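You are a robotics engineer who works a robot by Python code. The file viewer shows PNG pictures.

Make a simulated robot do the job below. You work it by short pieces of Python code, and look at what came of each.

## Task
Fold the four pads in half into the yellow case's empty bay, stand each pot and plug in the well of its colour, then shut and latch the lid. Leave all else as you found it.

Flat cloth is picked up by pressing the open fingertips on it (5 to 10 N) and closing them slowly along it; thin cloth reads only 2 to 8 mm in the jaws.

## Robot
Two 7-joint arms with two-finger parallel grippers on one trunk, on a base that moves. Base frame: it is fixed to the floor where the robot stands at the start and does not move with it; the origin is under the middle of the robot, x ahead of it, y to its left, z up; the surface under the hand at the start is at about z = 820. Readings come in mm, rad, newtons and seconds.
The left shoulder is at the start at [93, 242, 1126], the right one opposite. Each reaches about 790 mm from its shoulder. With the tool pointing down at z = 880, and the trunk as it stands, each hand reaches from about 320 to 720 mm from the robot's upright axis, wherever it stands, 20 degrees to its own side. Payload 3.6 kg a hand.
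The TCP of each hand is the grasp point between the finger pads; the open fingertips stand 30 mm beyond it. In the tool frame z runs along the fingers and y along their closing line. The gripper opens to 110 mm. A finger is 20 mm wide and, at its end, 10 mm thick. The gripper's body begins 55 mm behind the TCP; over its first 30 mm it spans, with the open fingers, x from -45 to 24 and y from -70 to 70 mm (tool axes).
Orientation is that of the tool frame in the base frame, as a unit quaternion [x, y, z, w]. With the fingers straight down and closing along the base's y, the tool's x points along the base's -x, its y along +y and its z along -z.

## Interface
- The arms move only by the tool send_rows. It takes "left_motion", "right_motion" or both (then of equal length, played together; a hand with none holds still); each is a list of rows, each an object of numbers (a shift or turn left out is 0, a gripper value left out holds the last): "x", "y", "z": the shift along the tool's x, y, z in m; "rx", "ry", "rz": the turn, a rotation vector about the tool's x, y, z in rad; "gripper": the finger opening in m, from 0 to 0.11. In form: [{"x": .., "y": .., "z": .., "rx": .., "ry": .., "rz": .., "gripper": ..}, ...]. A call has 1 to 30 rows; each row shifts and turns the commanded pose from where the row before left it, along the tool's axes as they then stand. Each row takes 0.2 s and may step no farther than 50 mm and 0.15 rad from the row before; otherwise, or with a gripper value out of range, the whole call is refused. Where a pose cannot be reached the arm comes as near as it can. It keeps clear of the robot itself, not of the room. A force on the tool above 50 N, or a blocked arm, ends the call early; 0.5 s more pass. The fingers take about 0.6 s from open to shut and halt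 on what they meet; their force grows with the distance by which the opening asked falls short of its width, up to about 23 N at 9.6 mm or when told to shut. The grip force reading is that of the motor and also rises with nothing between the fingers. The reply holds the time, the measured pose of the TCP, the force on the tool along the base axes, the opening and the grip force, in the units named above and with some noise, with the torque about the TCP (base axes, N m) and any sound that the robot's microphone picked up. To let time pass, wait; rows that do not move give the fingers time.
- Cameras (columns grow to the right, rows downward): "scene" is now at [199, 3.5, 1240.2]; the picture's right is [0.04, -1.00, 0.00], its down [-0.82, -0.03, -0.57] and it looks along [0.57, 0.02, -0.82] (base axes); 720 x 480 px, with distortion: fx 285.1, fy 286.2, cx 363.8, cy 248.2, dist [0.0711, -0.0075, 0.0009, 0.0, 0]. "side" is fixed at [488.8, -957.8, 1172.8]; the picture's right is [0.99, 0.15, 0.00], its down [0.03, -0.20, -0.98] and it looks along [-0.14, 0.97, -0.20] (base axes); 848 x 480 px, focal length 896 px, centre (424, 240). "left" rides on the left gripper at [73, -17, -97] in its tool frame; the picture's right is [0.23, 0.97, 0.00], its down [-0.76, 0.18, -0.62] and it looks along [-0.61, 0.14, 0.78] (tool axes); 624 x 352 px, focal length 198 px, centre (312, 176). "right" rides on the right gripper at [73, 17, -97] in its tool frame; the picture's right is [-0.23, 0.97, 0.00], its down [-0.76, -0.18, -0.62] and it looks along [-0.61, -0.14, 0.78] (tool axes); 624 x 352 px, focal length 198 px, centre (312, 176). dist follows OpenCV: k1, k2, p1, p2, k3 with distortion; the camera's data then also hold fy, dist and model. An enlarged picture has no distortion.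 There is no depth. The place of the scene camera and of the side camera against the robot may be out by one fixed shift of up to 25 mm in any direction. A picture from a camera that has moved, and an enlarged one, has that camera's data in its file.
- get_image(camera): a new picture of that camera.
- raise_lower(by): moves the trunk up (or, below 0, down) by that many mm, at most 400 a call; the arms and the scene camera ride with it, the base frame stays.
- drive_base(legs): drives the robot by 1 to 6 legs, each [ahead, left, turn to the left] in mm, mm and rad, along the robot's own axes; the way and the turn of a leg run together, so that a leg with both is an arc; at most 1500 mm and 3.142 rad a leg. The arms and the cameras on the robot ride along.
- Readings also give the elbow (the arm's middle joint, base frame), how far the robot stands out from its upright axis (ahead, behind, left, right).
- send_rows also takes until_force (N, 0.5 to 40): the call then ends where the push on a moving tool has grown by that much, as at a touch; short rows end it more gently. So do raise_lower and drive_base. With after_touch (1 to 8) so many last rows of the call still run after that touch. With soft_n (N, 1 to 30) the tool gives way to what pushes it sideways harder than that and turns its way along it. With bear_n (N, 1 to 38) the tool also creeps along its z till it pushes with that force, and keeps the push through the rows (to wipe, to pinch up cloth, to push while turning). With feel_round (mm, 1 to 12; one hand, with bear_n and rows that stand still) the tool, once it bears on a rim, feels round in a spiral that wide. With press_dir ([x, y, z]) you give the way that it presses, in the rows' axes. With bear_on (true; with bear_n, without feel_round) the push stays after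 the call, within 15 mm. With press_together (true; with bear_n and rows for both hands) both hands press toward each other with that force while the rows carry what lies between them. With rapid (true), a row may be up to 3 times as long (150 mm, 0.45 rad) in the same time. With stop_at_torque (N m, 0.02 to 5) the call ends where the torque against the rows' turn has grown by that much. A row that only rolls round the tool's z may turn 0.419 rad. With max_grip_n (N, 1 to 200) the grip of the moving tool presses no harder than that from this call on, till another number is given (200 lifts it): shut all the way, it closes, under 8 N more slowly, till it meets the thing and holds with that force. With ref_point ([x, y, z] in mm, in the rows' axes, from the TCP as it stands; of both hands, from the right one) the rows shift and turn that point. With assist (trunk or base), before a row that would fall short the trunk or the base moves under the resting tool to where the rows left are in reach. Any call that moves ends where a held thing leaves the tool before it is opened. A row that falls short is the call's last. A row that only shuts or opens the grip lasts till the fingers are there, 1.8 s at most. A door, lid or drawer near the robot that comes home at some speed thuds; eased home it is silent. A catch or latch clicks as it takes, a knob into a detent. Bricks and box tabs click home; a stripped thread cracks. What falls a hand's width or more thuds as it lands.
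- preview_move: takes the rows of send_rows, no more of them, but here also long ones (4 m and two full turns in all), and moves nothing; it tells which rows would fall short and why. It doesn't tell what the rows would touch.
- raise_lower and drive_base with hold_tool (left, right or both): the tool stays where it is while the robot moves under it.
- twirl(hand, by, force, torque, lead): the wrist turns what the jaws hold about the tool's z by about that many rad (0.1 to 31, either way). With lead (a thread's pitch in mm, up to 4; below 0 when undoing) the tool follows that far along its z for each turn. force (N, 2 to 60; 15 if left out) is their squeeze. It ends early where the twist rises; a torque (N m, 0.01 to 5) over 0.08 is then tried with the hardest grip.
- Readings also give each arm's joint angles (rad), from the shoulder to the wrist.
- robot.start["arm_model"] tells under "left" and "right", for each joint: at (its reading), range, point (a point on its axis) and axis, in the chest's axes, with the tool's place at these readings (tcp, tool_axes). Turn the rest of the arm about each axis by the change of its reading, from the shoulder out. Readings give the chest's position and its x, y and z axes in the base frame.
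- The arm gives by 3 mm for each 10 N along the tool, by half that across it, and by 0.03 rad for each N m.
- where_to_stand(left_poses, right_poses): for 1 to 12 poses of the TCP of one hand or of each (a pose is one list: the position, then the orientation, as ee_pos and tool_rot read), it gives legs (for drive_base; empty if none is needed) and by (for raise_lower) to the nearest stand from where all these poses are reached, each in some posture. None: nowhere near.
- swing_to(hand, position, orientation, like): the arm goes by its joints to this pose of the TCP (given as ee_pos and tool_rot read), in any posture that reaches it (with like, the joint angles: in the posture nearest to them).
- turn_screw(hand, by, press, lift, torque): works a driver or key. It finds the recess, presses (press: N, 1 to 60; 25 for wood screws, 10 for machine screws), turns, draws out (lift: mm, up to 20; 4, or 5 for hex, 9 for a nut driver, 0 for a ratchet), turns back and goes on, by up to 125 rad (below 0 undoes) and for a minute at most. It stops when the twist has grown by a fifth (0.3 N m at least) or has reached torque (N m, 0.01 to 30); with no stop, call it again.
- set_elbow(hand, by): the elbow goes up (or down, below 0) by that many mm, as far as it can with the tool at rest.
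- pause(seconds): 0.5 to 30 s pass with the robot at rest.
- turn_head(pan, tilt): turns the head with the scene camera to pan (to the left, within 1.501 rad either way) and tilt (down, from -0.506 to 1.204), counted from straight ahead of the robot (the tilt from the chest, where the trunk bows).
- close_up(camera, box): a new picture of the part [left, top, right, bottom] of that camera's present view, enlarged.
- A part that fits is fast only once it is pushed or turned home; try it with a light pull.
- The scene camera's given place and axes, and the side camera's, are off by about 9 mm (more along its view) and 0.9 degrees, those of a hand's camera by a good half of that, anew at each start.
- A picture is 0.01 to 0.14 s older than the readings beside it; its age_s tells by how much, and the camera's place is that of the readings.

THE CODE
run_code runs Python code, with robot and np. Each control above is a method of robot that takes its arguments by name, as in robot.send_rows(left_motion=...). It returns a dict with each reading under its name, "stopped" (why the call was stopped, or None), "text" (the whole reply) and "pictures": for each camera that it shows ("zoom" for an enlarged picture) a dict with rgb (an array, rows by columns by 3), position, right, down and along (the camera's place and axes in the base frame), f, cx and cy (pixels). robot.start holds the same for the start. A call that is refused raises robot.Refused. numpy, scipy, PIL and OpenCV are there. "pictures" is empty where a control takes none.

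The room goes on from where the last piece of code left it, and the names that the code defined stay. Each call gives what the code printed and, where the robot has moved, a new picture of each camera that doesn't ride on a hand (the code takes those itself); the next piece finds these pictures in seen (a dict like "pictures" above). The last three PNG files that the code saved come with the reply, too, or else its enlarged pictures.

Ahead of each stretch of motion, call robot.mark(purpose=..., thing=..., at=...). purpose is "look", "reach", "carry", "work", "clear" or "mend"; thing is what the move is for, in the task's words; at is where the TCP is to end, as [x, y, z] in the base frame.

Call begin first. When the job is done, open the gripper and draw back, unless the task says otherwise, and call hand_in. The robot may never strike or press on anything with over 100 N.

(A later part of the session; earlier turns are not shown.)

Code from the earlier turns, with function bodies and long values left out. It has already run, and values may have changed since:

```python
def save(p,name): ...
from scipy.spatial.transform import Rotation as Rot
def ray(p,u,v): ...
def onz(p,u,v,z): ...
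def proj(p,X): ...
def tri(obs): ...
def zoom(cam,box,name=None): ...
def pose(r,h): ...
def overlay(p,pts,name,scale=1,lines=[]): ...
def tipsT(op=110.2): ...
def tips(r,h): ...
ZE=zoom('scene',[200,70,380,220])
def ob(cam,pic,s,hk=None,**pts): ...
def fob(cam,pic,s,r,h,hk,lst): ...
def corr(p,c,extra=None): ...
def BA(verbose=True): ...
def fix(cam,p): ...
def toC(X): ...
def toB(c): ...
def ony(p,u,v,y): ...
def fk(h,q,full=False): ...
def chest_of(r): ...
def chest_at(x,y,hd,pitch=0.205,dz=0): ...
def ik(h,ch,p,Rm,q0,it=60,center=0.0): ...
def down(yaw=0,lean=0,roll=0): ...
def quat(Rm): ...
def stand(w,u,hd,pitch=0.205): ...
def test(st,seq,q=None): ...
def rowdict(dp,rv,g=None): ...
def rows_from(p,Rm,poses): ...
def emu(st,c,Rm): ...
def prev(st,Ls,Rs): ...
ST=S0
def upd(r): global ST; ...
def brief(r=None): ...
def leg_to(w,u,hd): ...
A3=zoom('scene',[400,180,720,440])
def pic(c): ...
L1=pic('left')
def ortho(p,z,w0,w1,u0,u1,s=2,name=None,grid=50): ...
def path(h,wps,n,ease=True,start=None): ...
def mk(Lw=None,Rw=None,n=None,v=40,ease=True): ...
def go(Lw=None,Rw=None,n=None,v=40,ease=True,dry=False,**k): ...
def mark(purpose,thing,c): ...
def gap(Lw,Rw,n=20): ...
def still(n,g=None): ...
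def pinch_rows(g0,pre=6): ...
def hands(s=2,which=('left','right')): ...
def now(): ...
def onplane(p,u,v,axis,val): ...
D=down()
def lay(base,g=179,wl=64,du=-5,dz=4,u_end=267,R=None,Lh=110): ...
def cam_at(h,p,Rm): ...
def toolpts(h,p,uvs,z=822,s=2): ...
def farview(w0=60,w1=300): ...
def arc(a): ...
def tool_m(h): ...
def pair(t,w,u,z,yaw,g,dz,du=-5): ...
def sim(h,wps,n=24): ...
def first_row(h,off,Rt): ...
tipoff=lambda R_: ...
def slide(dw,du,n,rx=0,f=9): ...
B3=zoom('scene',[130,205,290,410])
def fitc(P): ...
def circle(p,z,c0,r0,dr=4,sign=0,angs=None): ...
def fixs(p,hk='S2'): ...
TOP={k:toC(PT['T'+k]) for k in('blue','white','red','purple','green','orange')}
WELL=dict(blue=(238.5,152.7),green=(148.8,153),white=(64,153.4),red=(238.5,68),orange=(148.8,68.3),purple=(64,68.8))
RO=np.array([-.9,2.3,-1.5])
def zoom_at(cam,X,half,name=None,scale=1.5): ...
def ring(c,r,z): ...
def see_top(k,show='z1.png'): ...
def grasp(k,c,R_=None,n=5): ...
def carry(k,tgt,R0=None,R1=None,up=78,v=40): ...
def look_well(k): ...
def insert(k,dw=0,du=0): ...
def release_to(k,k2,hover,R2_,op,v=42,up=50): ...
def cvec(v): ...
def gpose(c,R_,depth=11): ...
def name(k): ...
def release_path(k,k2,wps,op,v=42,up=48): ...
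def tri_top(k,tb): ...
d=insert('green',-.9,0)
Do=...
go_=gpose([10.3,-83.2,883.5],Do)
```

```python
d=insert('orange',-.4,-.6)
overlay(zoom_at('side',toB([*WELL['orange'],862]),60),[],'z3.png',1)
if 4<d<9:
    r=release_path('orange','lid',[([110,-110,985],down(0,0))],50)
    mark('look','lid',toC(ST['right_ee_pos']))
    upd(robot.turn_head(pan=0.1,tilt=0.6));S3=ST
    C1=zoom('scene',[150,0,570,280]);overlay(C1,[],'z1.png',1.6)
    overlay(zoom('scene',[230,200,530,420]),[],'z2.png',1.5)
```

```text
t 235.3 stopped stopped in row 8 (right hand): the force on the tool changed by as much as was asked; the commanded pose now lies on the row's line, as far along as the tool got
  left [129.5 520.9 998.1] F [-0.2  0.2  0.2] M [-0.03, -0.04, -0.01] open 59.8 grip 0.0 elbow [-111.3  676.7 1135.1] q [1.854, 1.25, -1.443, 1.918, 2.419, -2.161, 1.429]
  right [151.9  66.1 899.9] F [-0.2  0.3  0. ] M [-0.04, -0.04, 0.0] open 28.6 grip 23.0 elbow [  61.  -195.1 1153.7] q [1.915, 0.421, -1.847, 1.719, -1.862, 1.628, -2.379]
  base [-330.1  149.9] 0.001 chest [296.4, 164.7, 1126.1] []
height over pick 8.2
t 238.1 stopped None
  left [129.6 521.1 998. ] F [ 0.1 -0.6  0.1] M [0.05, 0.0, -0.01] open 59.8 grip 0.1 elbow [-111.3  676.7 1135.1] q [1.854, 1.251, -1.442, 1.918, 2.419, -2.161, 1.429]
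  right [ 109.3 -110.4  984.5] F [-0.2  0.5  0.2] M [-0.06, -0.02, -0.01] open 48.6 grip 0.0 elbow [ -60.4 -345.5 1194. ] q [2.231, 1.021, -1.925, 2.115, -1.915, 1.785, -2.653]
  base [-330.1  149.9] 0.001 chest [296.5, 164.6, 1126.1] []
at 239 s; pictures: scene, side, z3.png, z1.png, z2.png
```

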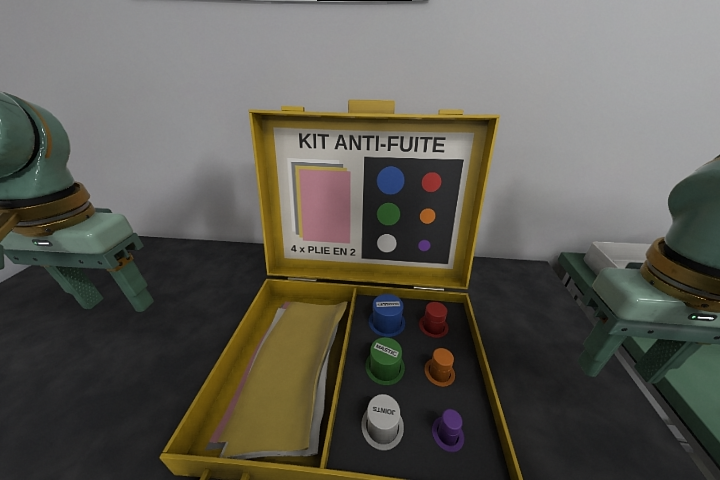

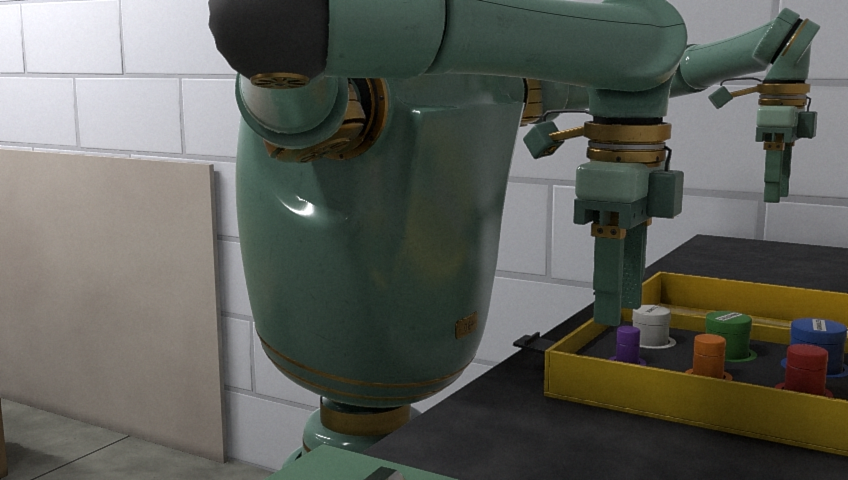

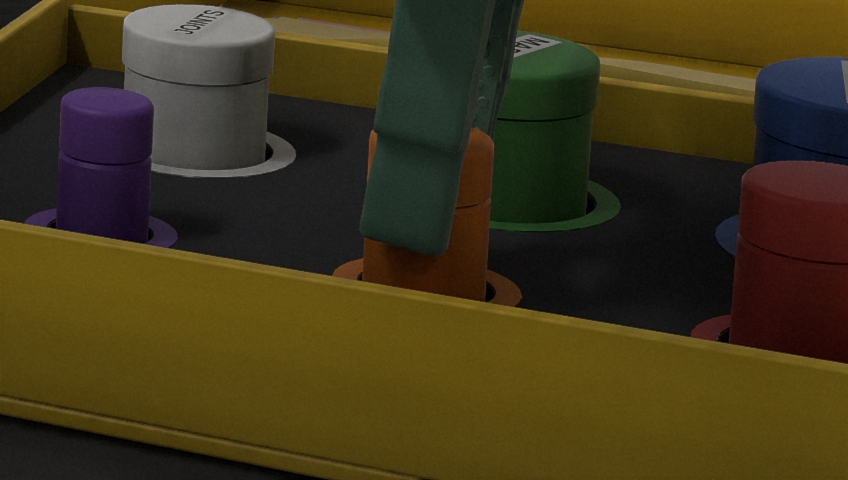

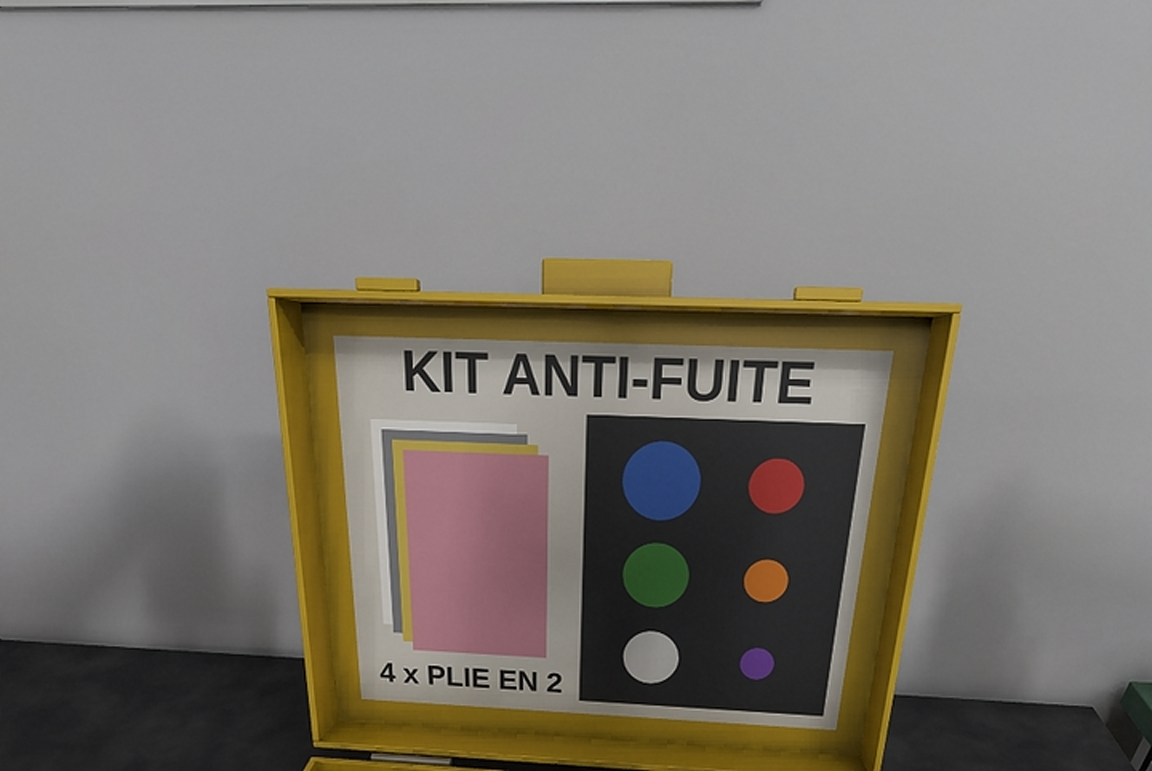

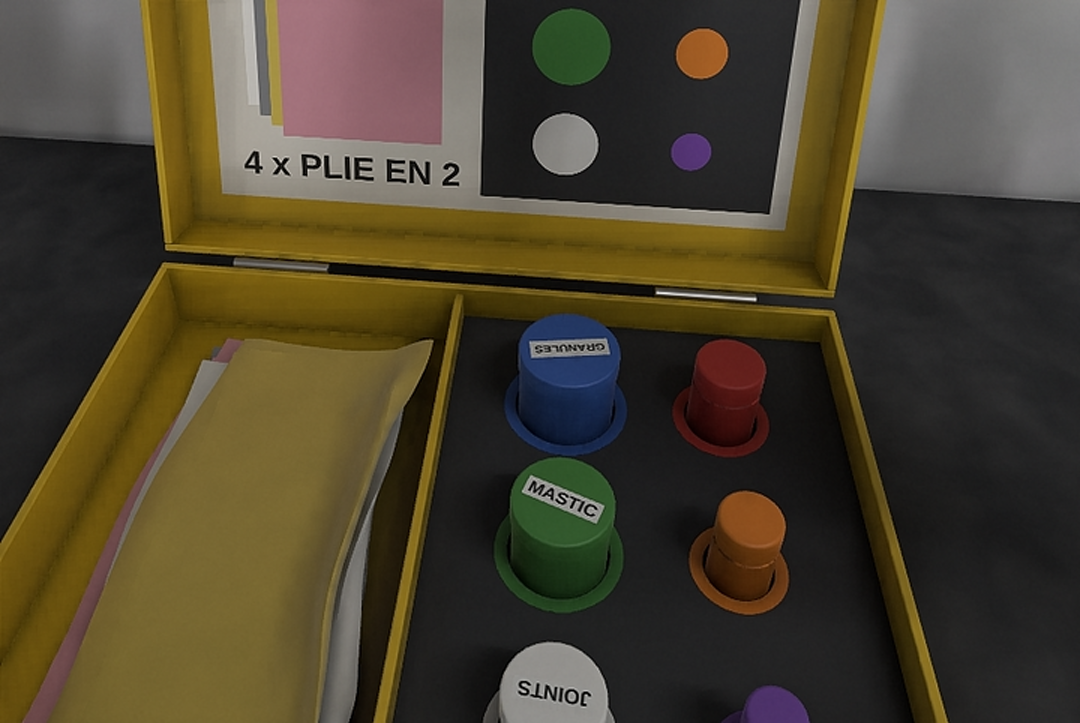

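```python
Cs=fixs(C1)
for n_,uv,u in[('TL',(267,290),406.5),('TR',(962,306),-1.5),('BL',(314,746),406.5),('inTL',(301,305),402.5),('inTR',(932,318),2.5)]:
    print(n_,onplane(Cs,uv[0]/1.6,uv[1]/1.6,1,u))
def pairw(p,a_,b_,width):
    o,d1=ray(p,*a_);_,d2=ray(p,*b_);o=toC(o);d1=cvec(d1);d2=cvec(d2)
    d1=d1/d1[0];d2=d2/d2[0];s=width/(d1[1]-d2[1]);return o+s*d1,o+s*d2
print('top rim',pairw(Cs,(267/1.6,290/1.6),(962/1.6,306/1.6),408))
print('inner panel top',pairw(Cs,(301/1.6,305/1.6),(932/1.6,318/1.6),400))
C2=zoom('scene',[230,200,530,420]);print('bottom rim',pairw(fixs(C2),(165/1.5,249/1.5),(836/1.5,296/1.5),408),'case back',pairw(fixs(C2),(162/1.5,264/1.5),(834/1.5,311/1.5),408))
X,e=tri([(fixs(B3),451/1.5,44/1.5),(fix('scene',ZE),658/1.5,81/1.5),(fix('scene',A3),401/1.5,74/1.5),(fix('left',L1),206/2,302/2)]);print('hinge',toC(X),e)
X,e=tri([(fixs(B3),357/1.5,48/1.5),(fix('scene',ZE),585/1.5,53/1.5),(fix('scene',A3),338/1.5,53/1.5),(fix('left',L1),268/2,325/2)]);print('lid BL',toC(X),e)
C3=zoom('scene',[335,85,410,135]);overlay(C3,[],'z1.png',1.5)
C4=zoom('scene',[425,95,510,150]);overlay(C4,[],'z2.png',1.5)
C5=zoom('side',[505,320,565,360]);overlay(C5,[],'z3.png',1.2);
```

```text
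TL [ 390.6  406.5 1176. ]
TR [ 389.5   -1.5 1175.9]
BL [316.6 406.5 878.6]
inTL [ 426.4  402.5 1161.1]
inTR [ 426.9    2.5 1162.1]
top rim (array([ 390.1,  406.3, 1176.1]), array([ 390.1,   -1.7, 1175.7]))
inner panel top (array([ 426.6,  402.6, 1161.1]), array([ 426.6,    2.6, 1162.1]))
bottom rim (array([314.6, 406. , 880.6]), array([314.6,  -2. , 879.1])) case back (array([308.5, 407. , 873.4]), array([308.5,  -1. , 872.6]))
hinge [314.6 362.8 871.4] [1.7, 0.9, 1.6, 4.0]
lid BL [318.6 407.3 874.6] [1.1, 0.8, 1.3, 3.0]
at 239 s; pictures: z1.png, z2.png, z3.png
```

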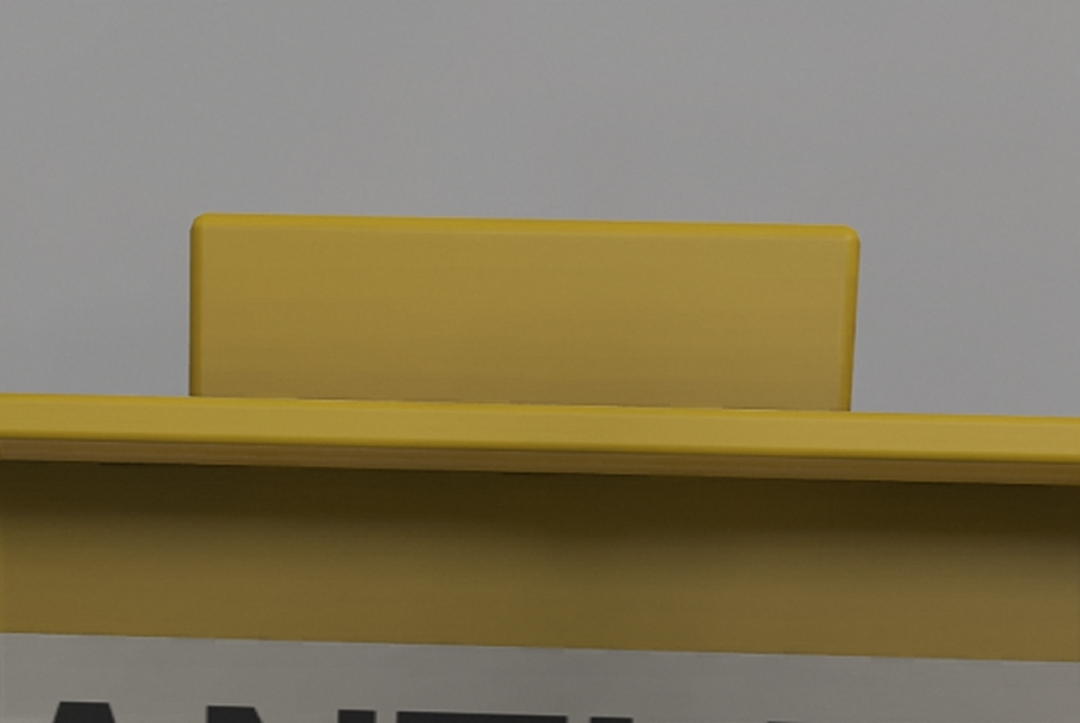

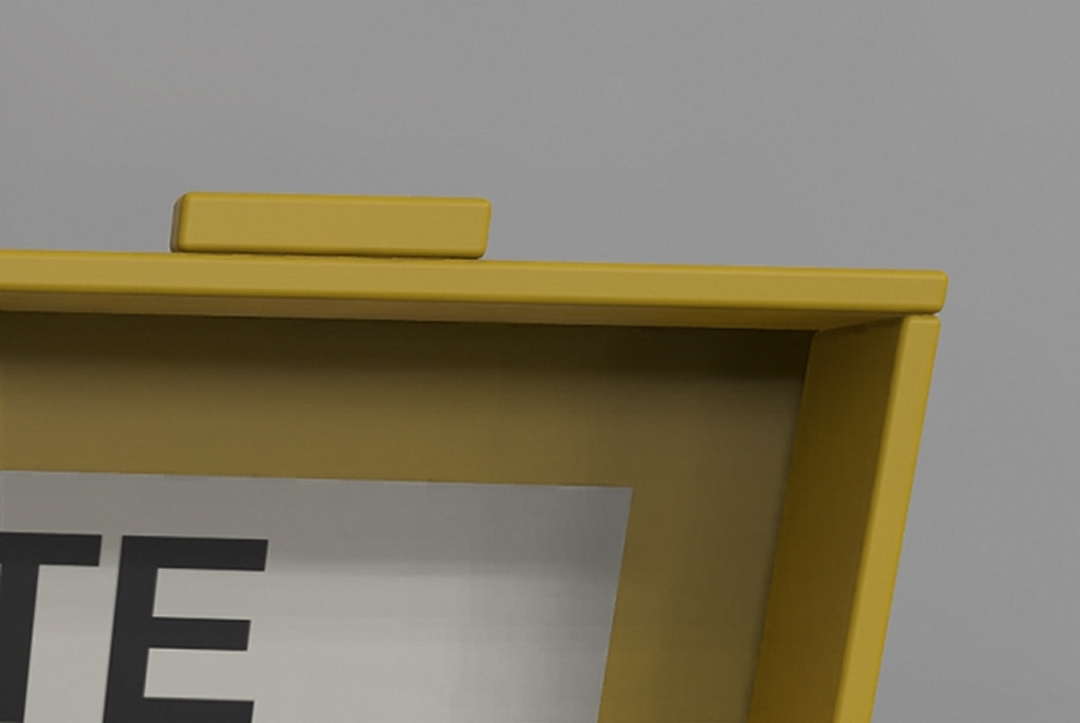

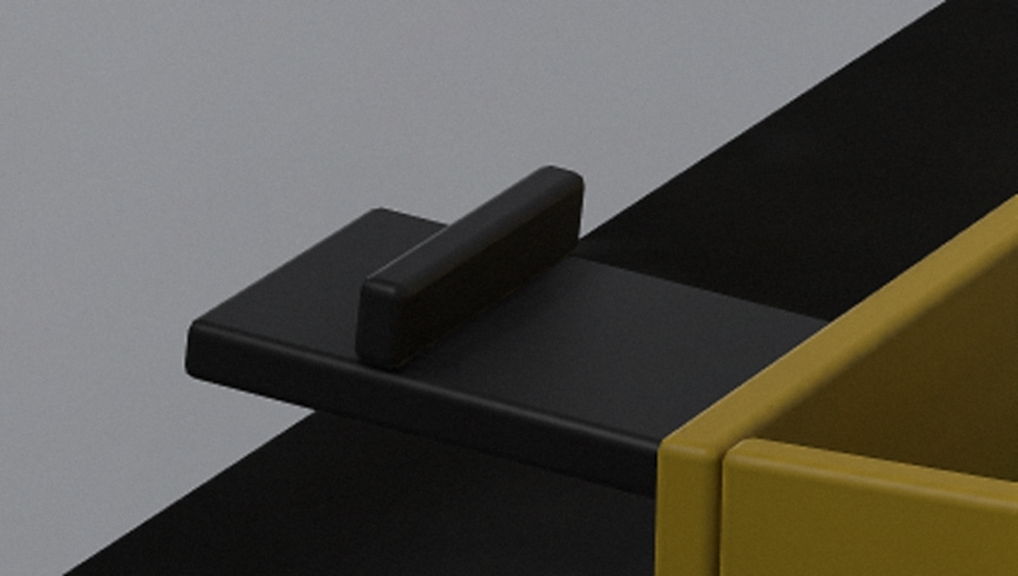

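```python
HG=np.array([314.5,871.5]);A0=np.radians(103.9)
def lidpt(a,r,n,u=202.5):
    rh=np.array([-np.cos(a),np.sin(a)]);nh=np.array([np.sin(a),np.cos(a)]);p=HG+r*rh+n*nh;return np.array([p[0],u,p[1]])
def tolid(c,a=A0):
    rh=np.array([-np.cos(a),np.sin(a)]);nh=np.array([np.sin(a),np.cos(a)]);d=np.array([c[0],c[2]])-HG;return np.array([d@rh,d@nh,c[1]])
C3s=fixs(C3);C4s=fixs(C4)
for W_ in(76,78,80,82): print('tab',W_,[tolid(x) for x in pairw(C3s,(190/1.5,213/1.5),(860/1.5,226/1.5),W_)])
for W_ in(36,38,40): print('lug',W_,[tolid(x) for x in pairw(C4s,(181/1.5,192/1.5),(492/1.5,198/1.5),W_)])
print('lug pair',[tolid(x) for x in pairw(Cs,(387.5/1.6,278/1.6),(828.5/1.6,288/1.6),258.5)])
def lidpose(a,lean,r=330,n=30,u=202.5):
    R_=down(0,lean);return lidpt(a,r,n,u)-cvec(R_[:,2]*22),R_
def leanof(a): return np.interp(a,[0,np.radians(30),np.radians(70),A0],[0.12,0.35,0.85,1.13])
sh=np.array([70,0,0])
c0,R0_=lidpose(A0,leanof(A0))
seq=[(np.array([150,380,1150.]),down(0,.6)),(c0-cvec(R0_[:,2]*70),R0_),(c0,R0_)]+[lidpose(a,leanof(a)) for a in np.radians([90,75,60,45,30,15,0])]
print(robot.preview_move(left_motion=rows_from(*pose(ST,'left'),[(toB(c+sh),R_) for c,R_ in seq]))['text'])
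print(sim('left',[((i+1)/len(seq),c+sh,R_) for i,(c,R_) in enumerate(seq)],20))
```

```text
tab 76 [array([334.1,   3.5, 238.9]), array([334. ,   3.5, 162.9])]
tab 78 [array([335.6,  17.2, 240.9]), array([335.5,  17.2, 162.9])]
tab 80 [array([337.1,  31. , 242.9]), array([337. ,  31. , 162.9])]
tab 82 [array([338.5,  44.7, 244.9]), array([338.5,  44.8, 162.9])]
lug 36 [array([319.5, -25. ,  95.6]), array([319.5, -25. ,  59.6])]
lug 38 [array([321.7,   2.5,  91.9]), array([321.8,   2.5,  53.9])]
lug 40 [array([324. ,  29.9,  88.2]), array([324.1,  29.9,  48.2])]
lug pair [array([321.9,   2.2, 331.7]), array([321.5,   2.3,  73.2])]
every row is in reach
[[ 147.7  484.8 1050.3  -94.   667.7 1151.6    0.1   19.5   11.8  -13.9   19.7   23.8  -21.4   15.3]
 [ 179.9  435.5 1106.3  -60.3  644.5 1173.1    0.    20.2   10.4  -13.3   19.7   22.7  -21.    16.3]
 [ 227.   370.8 1155.4  -14.8  601.2 1191.7    0.    20.5    8.3  -12.9   19.    20.3  -20.4   17. ]
 [ 323.3  268.1 1201.1   49.5  496.1 1198.6    0.    20.1    4.3  -12.4   15.2   16.   -19.    16. ]
 [ 412.4  202.2 1223.8   69.9  406.9 1191.7    0.1   19.7    1.4  -12.4   10.9   11.2  -15.1   13.7]
 [ 457.8  201.3 1205.4   70.2  368.2 1189.2    0.    19.7    0.2  -12.6    7.7   10.5  -12.8   11.8]
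 [ 469.5  202.5 1195.3   68.8  352.8 1188.8    0.1   19.7   -0.3  -12.6    6.5   10.5  -12.1   11. ]
 [ 418.2  202.5 1210.3   70.7  394.3 1190.5    0.    19.7    1.   -12.1   10.    11.8  -15.4   13.1]
 [ 364.3  202.5 1212.9   69.2  420.7 1190.1    0.    19.6    1.8  -11.7   12.6   13.5  -18.2   15.1]
 [ 311.   202.5 1211.8   65.8  438.4 1194.7    0.1   19.8    2.4  -11.5   14.5   15.7  -20.6   17.2]
 [ 260.   202.5 1200.3   60.7  452.7 1204.1    0.1   20.1    2.9  -11.7   16.1   18.3  -22.3   19.5]
 [ 213.1  202.5 1180.5   53.7  466.4 1216.2    0.1   20.6    3.3  -12.3   17.5   20.7  -23.    21.4]
 [ 171.1  202.5 1153.    48.4  476.8 1223.1    0.1   20.9    3.7  -12.9   18.6   22.3  -22.9   22.7]
 [ 136.1  202.5 1121.1   47.4  483.  1220.4    0.1   20.9    3.9  -13.3   19.6   23.2  -22.5   23.6]
 [ 107.6  202.5 1085.3   50.4  486.3 1207.5    0.    20.5    4.   -13.6   20.5   23.6  -22.    24.1]
 [  85.4  202.5 1048.2   55.1  487.7 1187.7    0.    19.8    4.1  -13.9   21.3   23.3  -21.6   24.6]
 [  69.7  202.5 1011.6   59.6  487.9 1162.9    0.    19.     4.1  -14.2   21.9   22.7  -21.2   25. ]
 [  60.6  202.5  978.    61.9  488.1 1136.2    0.    18.1    4.1  -14.5   22.1   22.   -21.    25. ]
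 [  54.7  202.5  948.2   61.9  488.6 1110.7    0.    17.3    4.1  -14.8   22.1   21.4  -20.9   24.9]
 [  51.9  202.5  923.3   59.9  489.4 1088.7    0.    16.6    4.1  -14.9   22.    20.8  -20.8   24.7]]
at 239 s; pictures: scene, side
```

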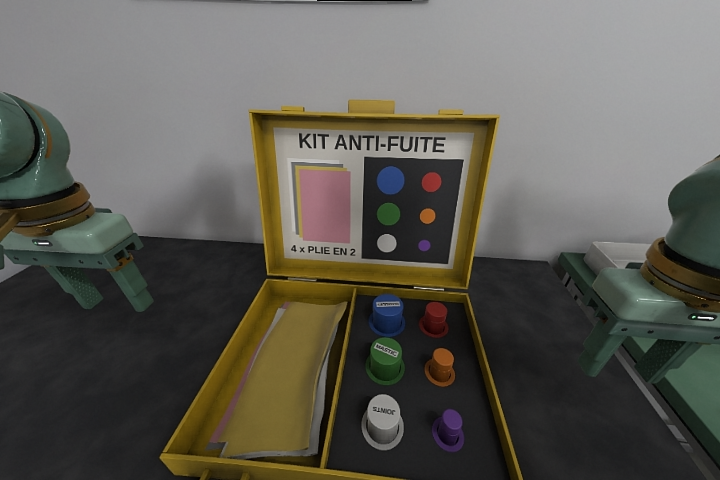

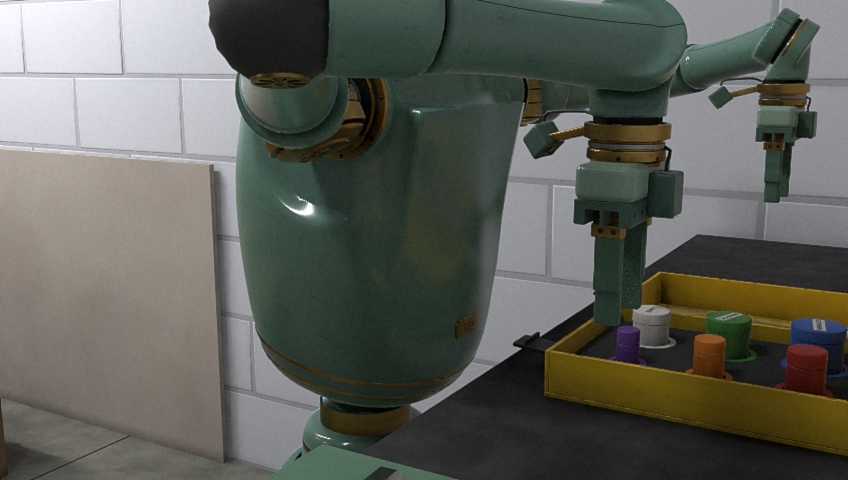

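```python
c0,R0_=lidpose(A0,leanof(A0),329.5,35)
mark('reach','lid',c0)
upd(robot.drive_base(legs=[leg_to(-395,150,0.0)]));brief()
LO=np.array([1.0,-3.3,2.6])
pre=c0-LO-cvec(R0_[:,2]*62)
r=go([(.45,[150,385,1150],down(0,.55),95),(.8,pre+[-55,28,8],down(0,1.03),110),(1,pre,R0_,110)],v=44)
if r:
    H3=pic('left');overlay(H3,[],'z1.png',2,[[toB(lidpt(A0,r_,n_,u_)-LO) for r_,n_,u_ in[(313.7,31,243),(337,31,243),(337,31,163),(313.7,31,163)]],[toB(lidpt(A0,313.7,0,u_)-LO) for u_ in(0,406)]])
    overlay(zoom('scene',[290,40,460,160]),[],'z2.png',1.4)
```

```text
t 240.8 stopped None
  left [ 67.2 519.9 997.9] F [-0.1  0.   0. ] M [-0.01, -0.02, -0.01] open 59.8 grip 0.0 elbow [-173.7  676.3 1135. ] q [1.854, 1.25, -1.443, 1.918, 2.419, -2.161, 1.429]
  right [  45.6 -111.3  984. ] F [0.2 0.1 0.4] M [-0.02, 0.02, 0.0] open 48.6 grip 0.1 elbow [-125.1 -345.6 1194. ] q [2.231, 1.018, -1.927, 2.114, -1.915, 1.787, -2.653]
  base [-393.5  147.8] 0.002 chest [237.8, 188.0, 1125.9] []
t 245.4 stopped None
  left [ 350.5  206.3 1216.8] F [0.1 0.  0. ] M [-0.01, 0.0, -0.01] open 109.8 grip 0.2 elbow [   5.4  414.3 1194. ] q [1.988, 0.169, -1.297, 1.119, 1.14, -1.487, 1.395]
  right [  45.4 -111.3  984.2] F [-0.2  0.5  0.5] M [-0.06, -0.03, 0.0] open 48.6 grip 0.0 elbow [-124.  -345.3 1193.9] q [2.231, 1.018, -1.927, 2.114, -1.915, 1.787, -2.653]
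  base [-393.4  147.8] 0.002 chest [237.5, 187.9, 1126.0] []
at 245 s; pictures: scene, side, z1.png, z2.png
```

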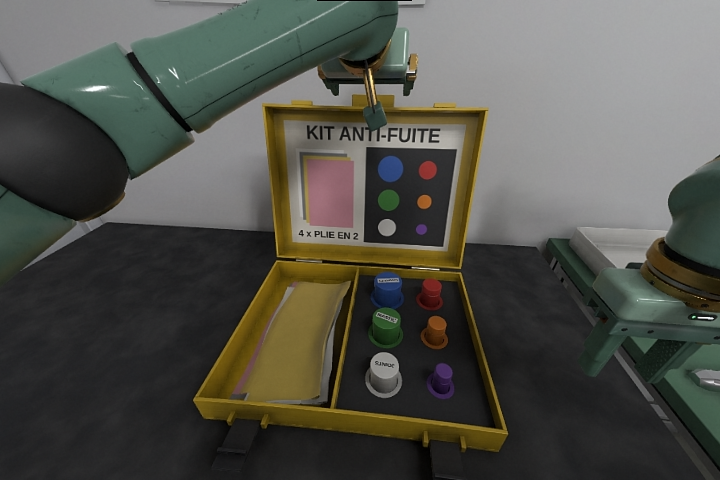

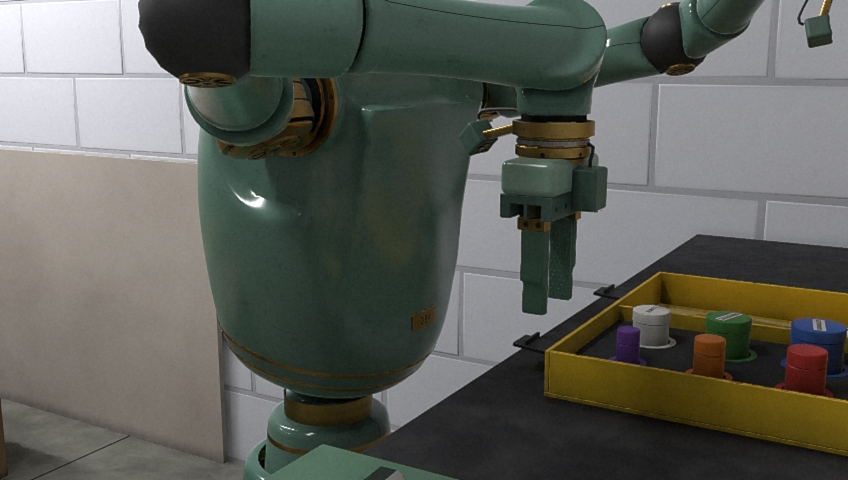

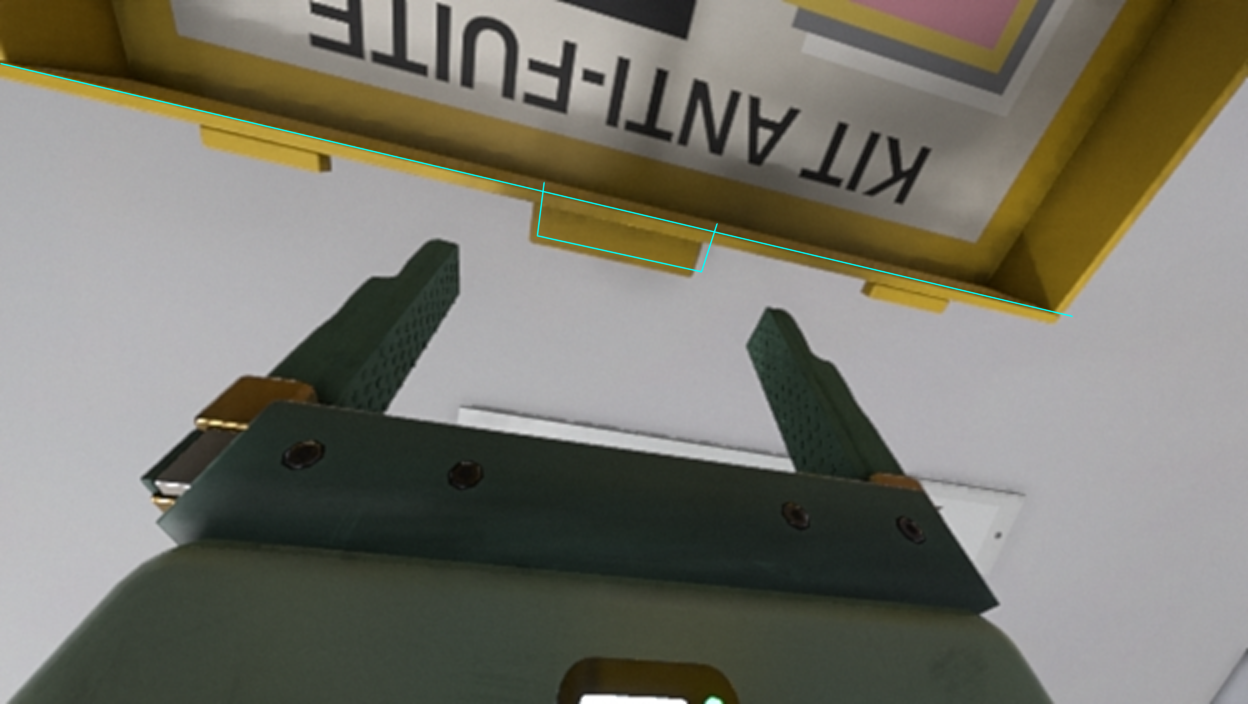

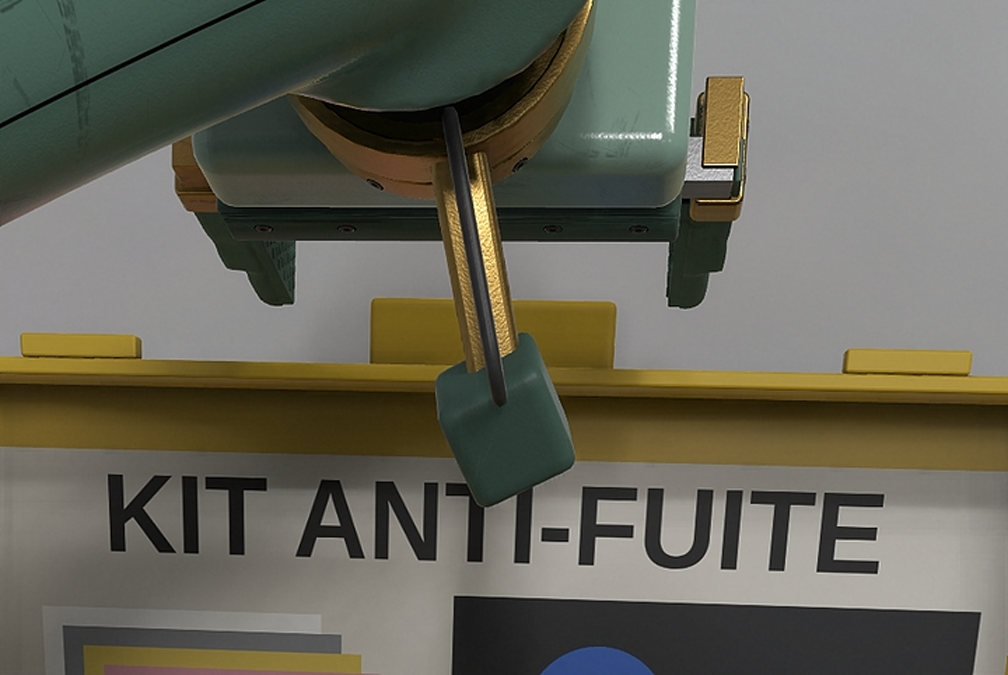

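```python
print(brief())
print(A0, HG, LO, RO)
s=pic('scene'); sd=pic('side'); H=pic('left')
from PIL import Image
Image.fromarray(s['rgb']).save('s.png'); Image.fromarray(sd['rgb']).save('sd.png'); Image.fromarray(H['rgb']).resize((1248,704),Image.LANCZOS).save('h.png')
```

```text
t 245.4 stopped None
  left [ 350.5  206.3 1216.8] F [0.1 0.  0. ] M [-0.01, 0.0, -0.01] open 109.8 grip 0.2 elbow [   5.4  414.3 1194. ] q [1.988, 0.169, -1.297, 1.119, 1.14, -1.487, 1.395]
  right [  45.4 -111.3  984.2] F [-0.2  0.5  0.5] M [-0.06, -0.03, 0.0] open 48.6 grip 0.0 elbow [-124.  -345.3 1193.9] q [2.231, 1.018, -1.927, 2.114, -1.915, 1.787, -2.653]
  base [-393.4  147.8] 0.002 chest [237.5, 187.9, 1126.0] []
None
1.8133970928221086 [314.5 871.5] [ 1.  -3.3  2.6] [-0.9  2.3 -1.5]
at 245 s; pictures: s.png, sd.png, h.png
```

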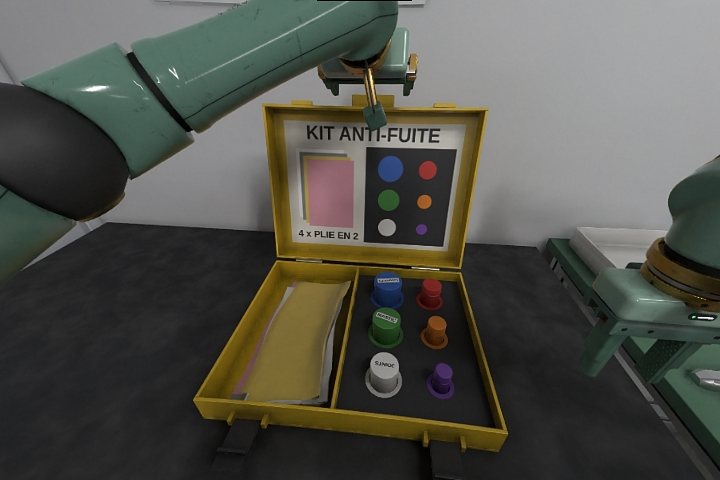

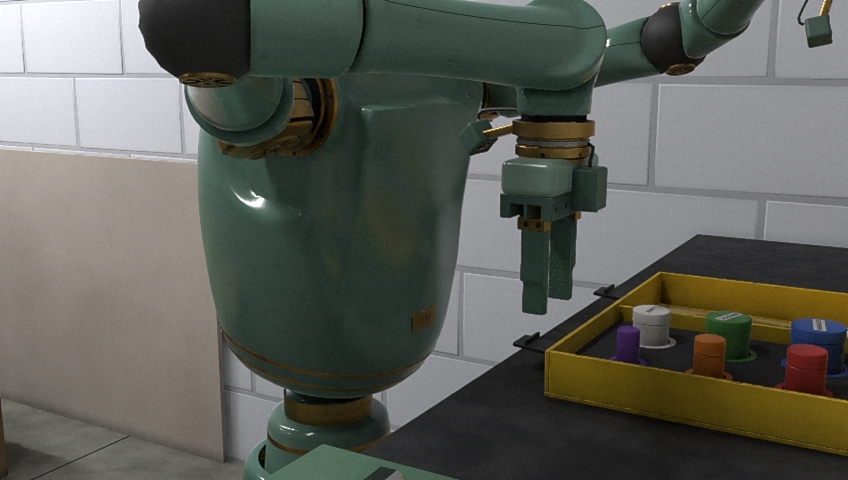

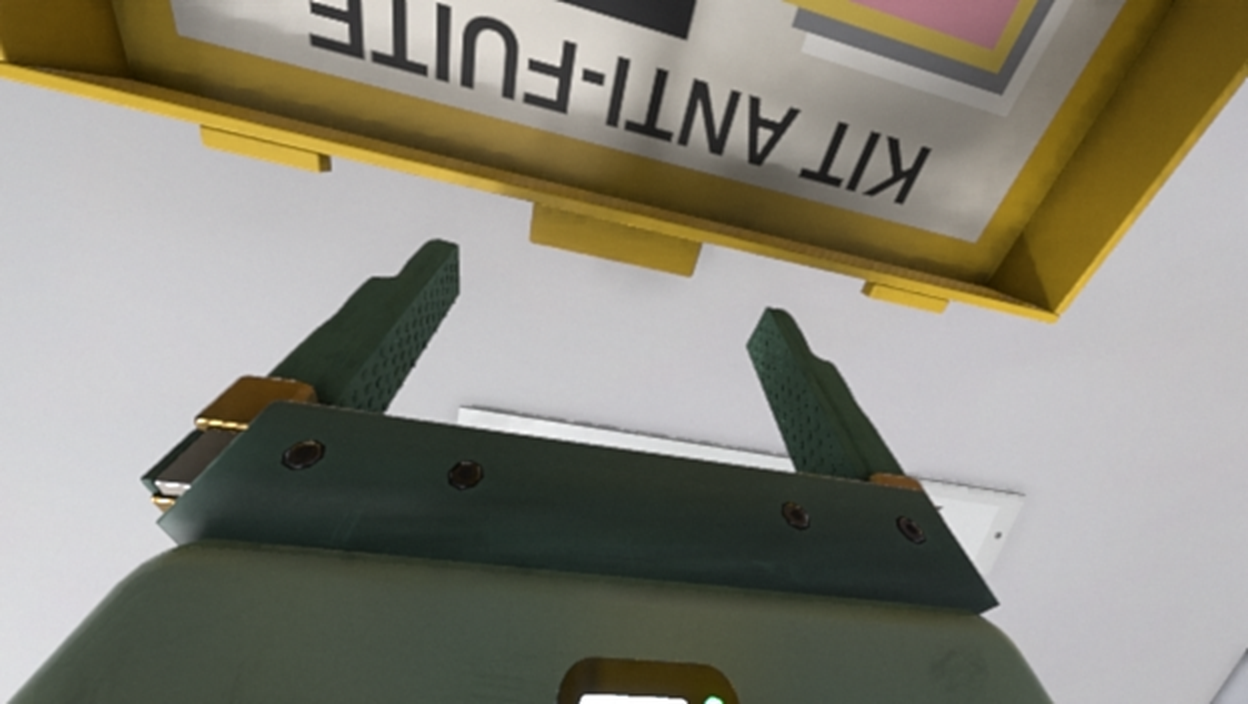

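```python
UT=199.5
c0,R0_=lidpose(A0,leanof(A0),330.5,35,UT); c0=c0-LO
print(c0, toC(pose(ST,'left')[0]))
mark('reach','lid',c0)
r=go([(1,c0,R0_,98)],None,n=6)
H=pic('left'); Image.fromarray(H['rgb']).resize((1248,704),Image.LANCZOS).save('h.png')
zoom('scene',[300,50,450,150],'z.png')
```

```text
[ 407.   202.8 1190.7] [ 350.5  206.3 1216.8]
t 247.0 stopped None
  left [ 407.2  202.4 1190.9] F [0.  0.3 0.2] M [-0.01, 0.0, -0.03] open 97.9 grip 0.0 elbow [   6.7  359.9 1186.1] q [1.963, -0.003, -1.307, 0.7, 1.045, -1.197, 1.15]
  right [  45.5 -111.5  984.2] F [-0.1  0.5  0.4] M [-0.07, -0.03, 0.0] open 48.6 grip 0.1 elbow [-124.  -345.3 1193.9] q [2.231, 1.018, -1.927, 2.114, -1.915, 1.787, -2.653]
  base [-393.4  147.8] 0.002 chest [237.5, 187.8, 1126.0] []
at 247 s; pictures: scene, side, h.png, z.png
```

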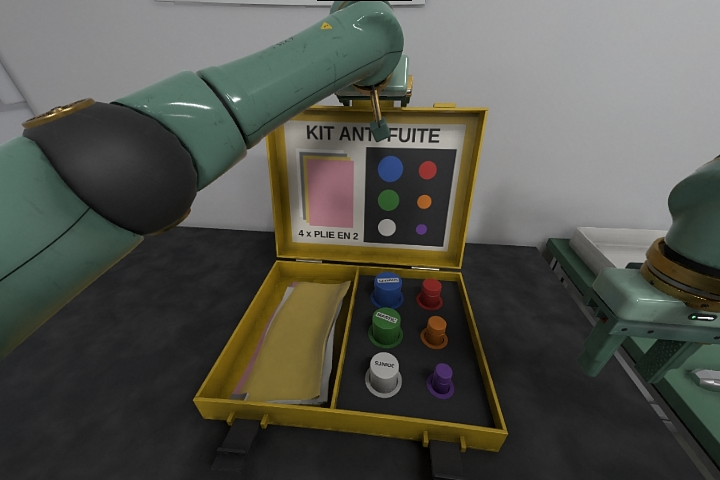

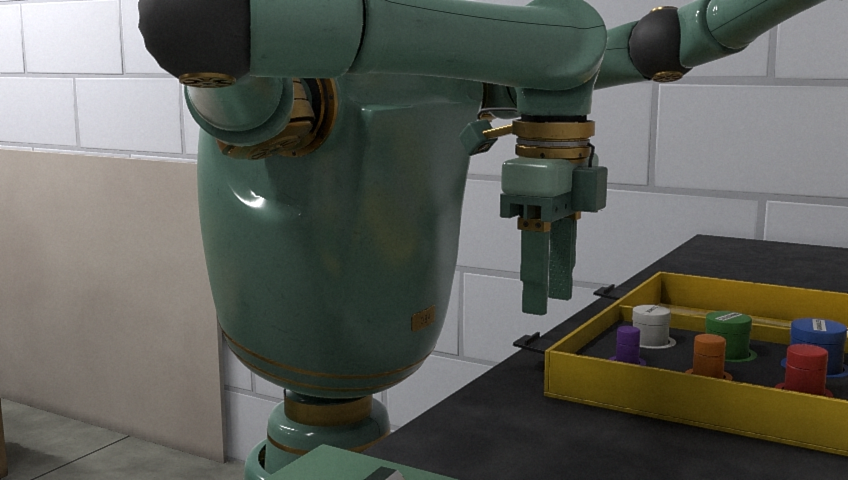

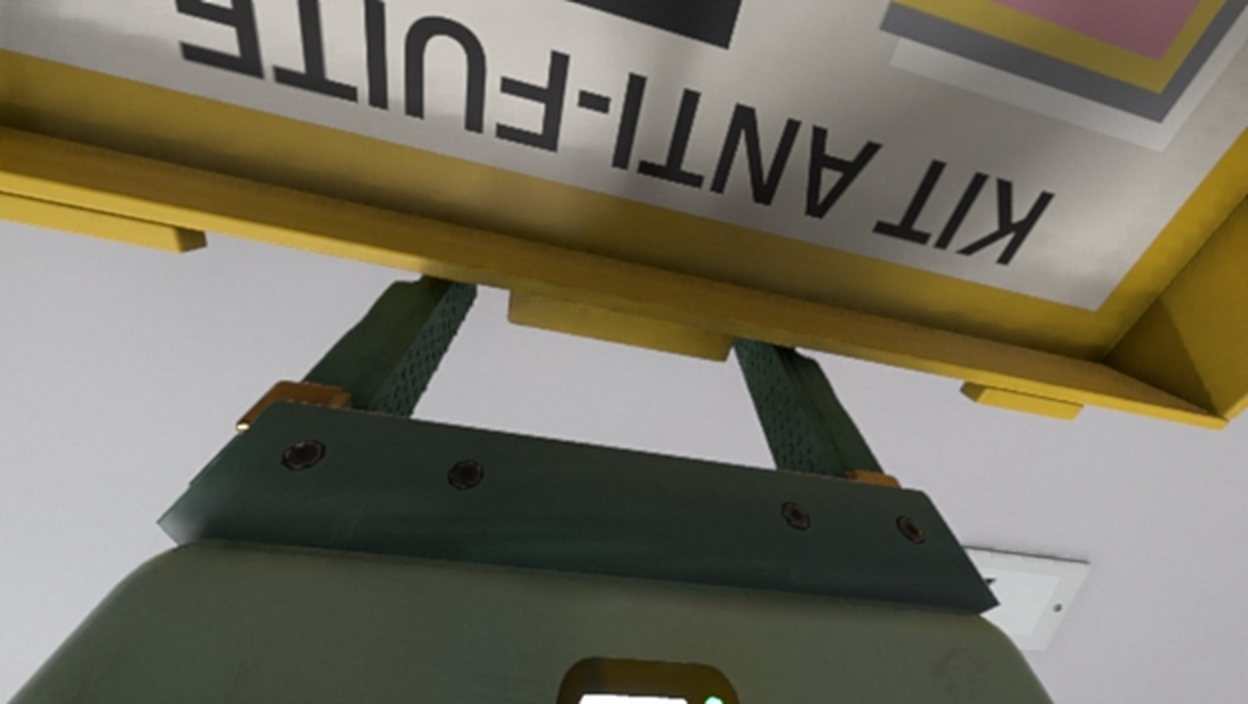

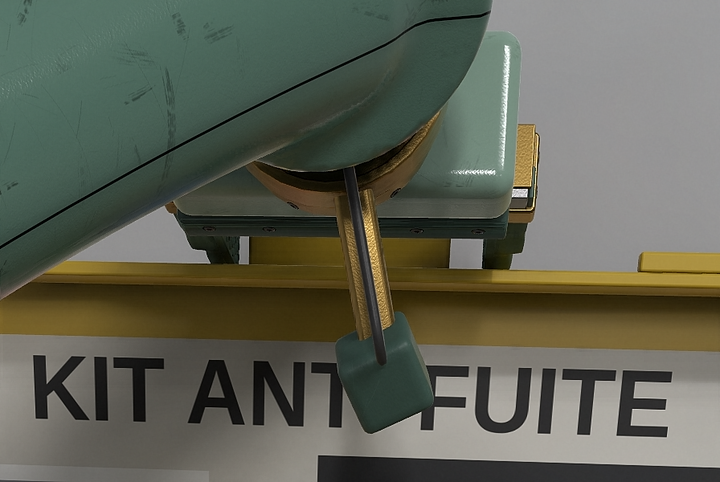

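```python
zoom('left',[190,110,420,240],'z.png')
Hf=fix('left',H)
p,Rm=pose(ST,'left')
def ray_t(P,u,v):
    dd=np.array(P['along'])+np.array(P['right'])*(u-P['cx'])/P['f']+np.array(P['down'])*(v-P['cy'])/P['f']
    return Rm.T@(np.array(P['position'])-p),Rm.T@dd
for P in (H,Hf):
  for zt in (12,16,20):
    out=[]
    for (u_,v_) in ((509/2,321/2),(727/2,361/2)):
        o_,d_=ray_t(P,u_,v_); out.append(o_+d_*(zt-o_[2])/d_[2])
    print(zt,np.round(out,1).tolist(), np.round(np.linalg.norm(out[0]-out[1]),1))
  # finger inner edges (x=+10 edge) : points on them
  for (u_,v_) in ((447/2,283/2),(380/2,410/2),(772/2,346/2),(850/2,474/2)):
        o_,d_=ray_t(P,u_,v_); print(np.round(o_+d_*(10-o_[0])/d_[0],1))
```

```text
12 [[-7.4, -37.7, 12.0], [-7.2, 39.5, 12.0]] 77.2
16 [[-10.4, -38.4, 16.0], [-10.1, 41.6, 16.0]] 80.0
20 [[-13.3, -39.1, 20.0], [-13.1, 43.7, 20.0]] 82.8
[ 10.  -53.    0.5]
[ 10.  -49.2 -46.5]
[10.  45.1  0.8]
[ 10.   49.5 -45. ]
12 [[-5.0, -34.3, 12.0], [-5.5, 41.7, 12.0]] 76.0
16 [[-7.9, -35.0, 16.0], [-8.5, 43.8, 16.0]] 78.8
20 [[-10.9, -35.8, 20.0], [-11.5, 45.8, 20.0]] 81.6
[ 10.  -50.5   4.4]
[ 10.  -46.7 -43.5]
[10.  48.6  3. ]
[ 10.   53.2 -42.8]
at 247 s; pictures: z.png
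```

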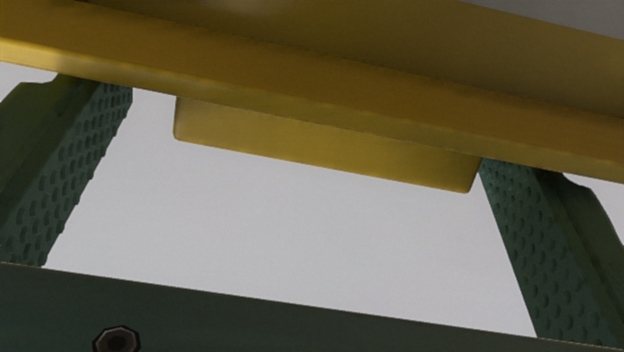

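```python
UT=204.0
c1,_=lidpose(A0,leanof(A0),330.5,35,UT); c1=c1-LO
mark('reach','lid',c1)
p,Rm=pose(ST,'left')
rows=rows_from(p,Rm,[(toB(c1),R0_,90)])+[rowdict([0,0,0],[0,0,0],0)]+still(2,0)
r=upd(robot.send_rows(left_motion=rows,max_grip_n=14)); brief()
zoom('left',[190,110,420,240],'z.png')
```

```text
t 248.5 stopped None
  left [ 407.6  206.2 1190.5] F [ 0.5 -2.8  0.7] M [0.06, 0.01, 0.1] open 79.9 grip 13.8 elbow [   7.5  363.3 1186. ] q [1.962, 0.007, -1.3, 0.705, 1.054, -1.203, 1.14]
  right [  45.6 -111.7  984. ] F [-0.2  0.2  0.2] M [-0.02, -0.04, -0.01] open 48.6 grip 0.0 elbow [-124.  -345.3 1193.9] q [2.231, 1.018, -1.927, 2.114, -1.915, 1.787, -2.653]
  base [-393.4  147.8] 0.002 chest [237.6, 187.5, 1125.9] []
at 249 s; pictures: scene, side, z.png
```

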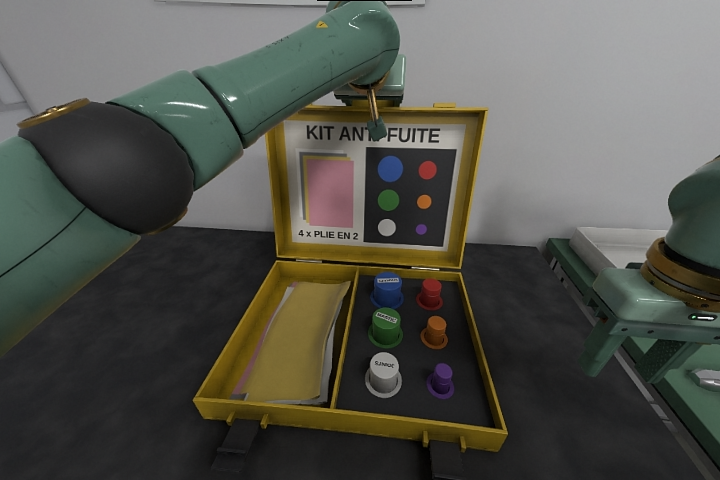

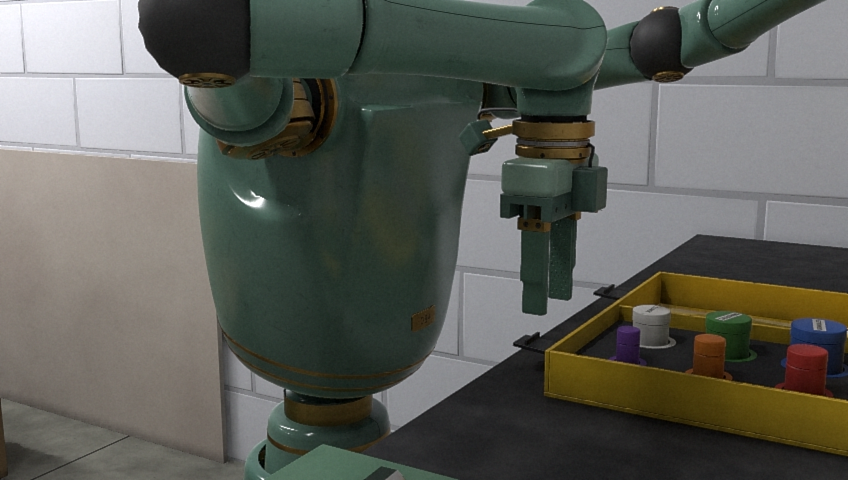

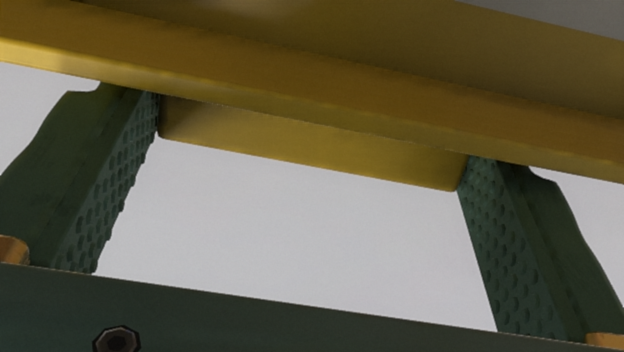

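```python
UT=203.0
def arcw(a0,a1,m=12,off=np.zeros(3)):
    W=[]
    for i in range(1,m+1):
        a_=a0+(a1-a0)*i/m
        c_,R_=lidpose(a_,leanof(a_),330.5,35,UT); W.append((i/m,c_-LO+off,R_))
    return W
W=arcw(A0,np.radians(65))
mark('work','lid',W[-1][1])
r=go(W,None,n=14)
print(r['text'][-400:] if r else None)
zoom('left',[150,0,470,240],'z.png')
```

```text
t 251.7 stopped None
  left [ 190.5  205.8 1195.4] F [-0.5 -6.8 -6.3] M [0.26, -0.22, -0.17] open 79.9 grip 13.5 elbow [ -14.2  467.8 1228. ] q [2.11, 0.344, -1.307, 1.656, 1.868, -2.1, 1.936]
  right [  46.2 -112.1  983.9] F [-0.2  0.3  0.2] M [-0.04, -0.03, 0.0] open 48.6 grip 0.0 elbow [-124.  -345.3 1193.9] q [2.231, 1.018, -1.927, 2.114, -1.915, 1.787, -2.653]
  base [-393.4  147.8] 0.002 chest [237.8, 186.7, 1126.0] []
.653]
right_elbow: [232.1, -341.0, 1193.9]
left joints allow a turn about the tool's z of: [5.236, -1.222]
trunk travel left (down, up): [-239.0, 524.0]
robot x, y, heading: [166.6, 217.0, -0.381]
stands out: [610.0, 330.0, 380.0, 560.0]
chest position: [237.8, 186.7, 1126.0]
chest axes: [[0.9075, -0.3645, -0.2087], [0.3729, 0.9279, 0.0011], [0.1932, -0.0788, 0.978]]
head pan, tilt: [0.099, 0.599]
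at 252 s; pictures: scene, side, z.png
```

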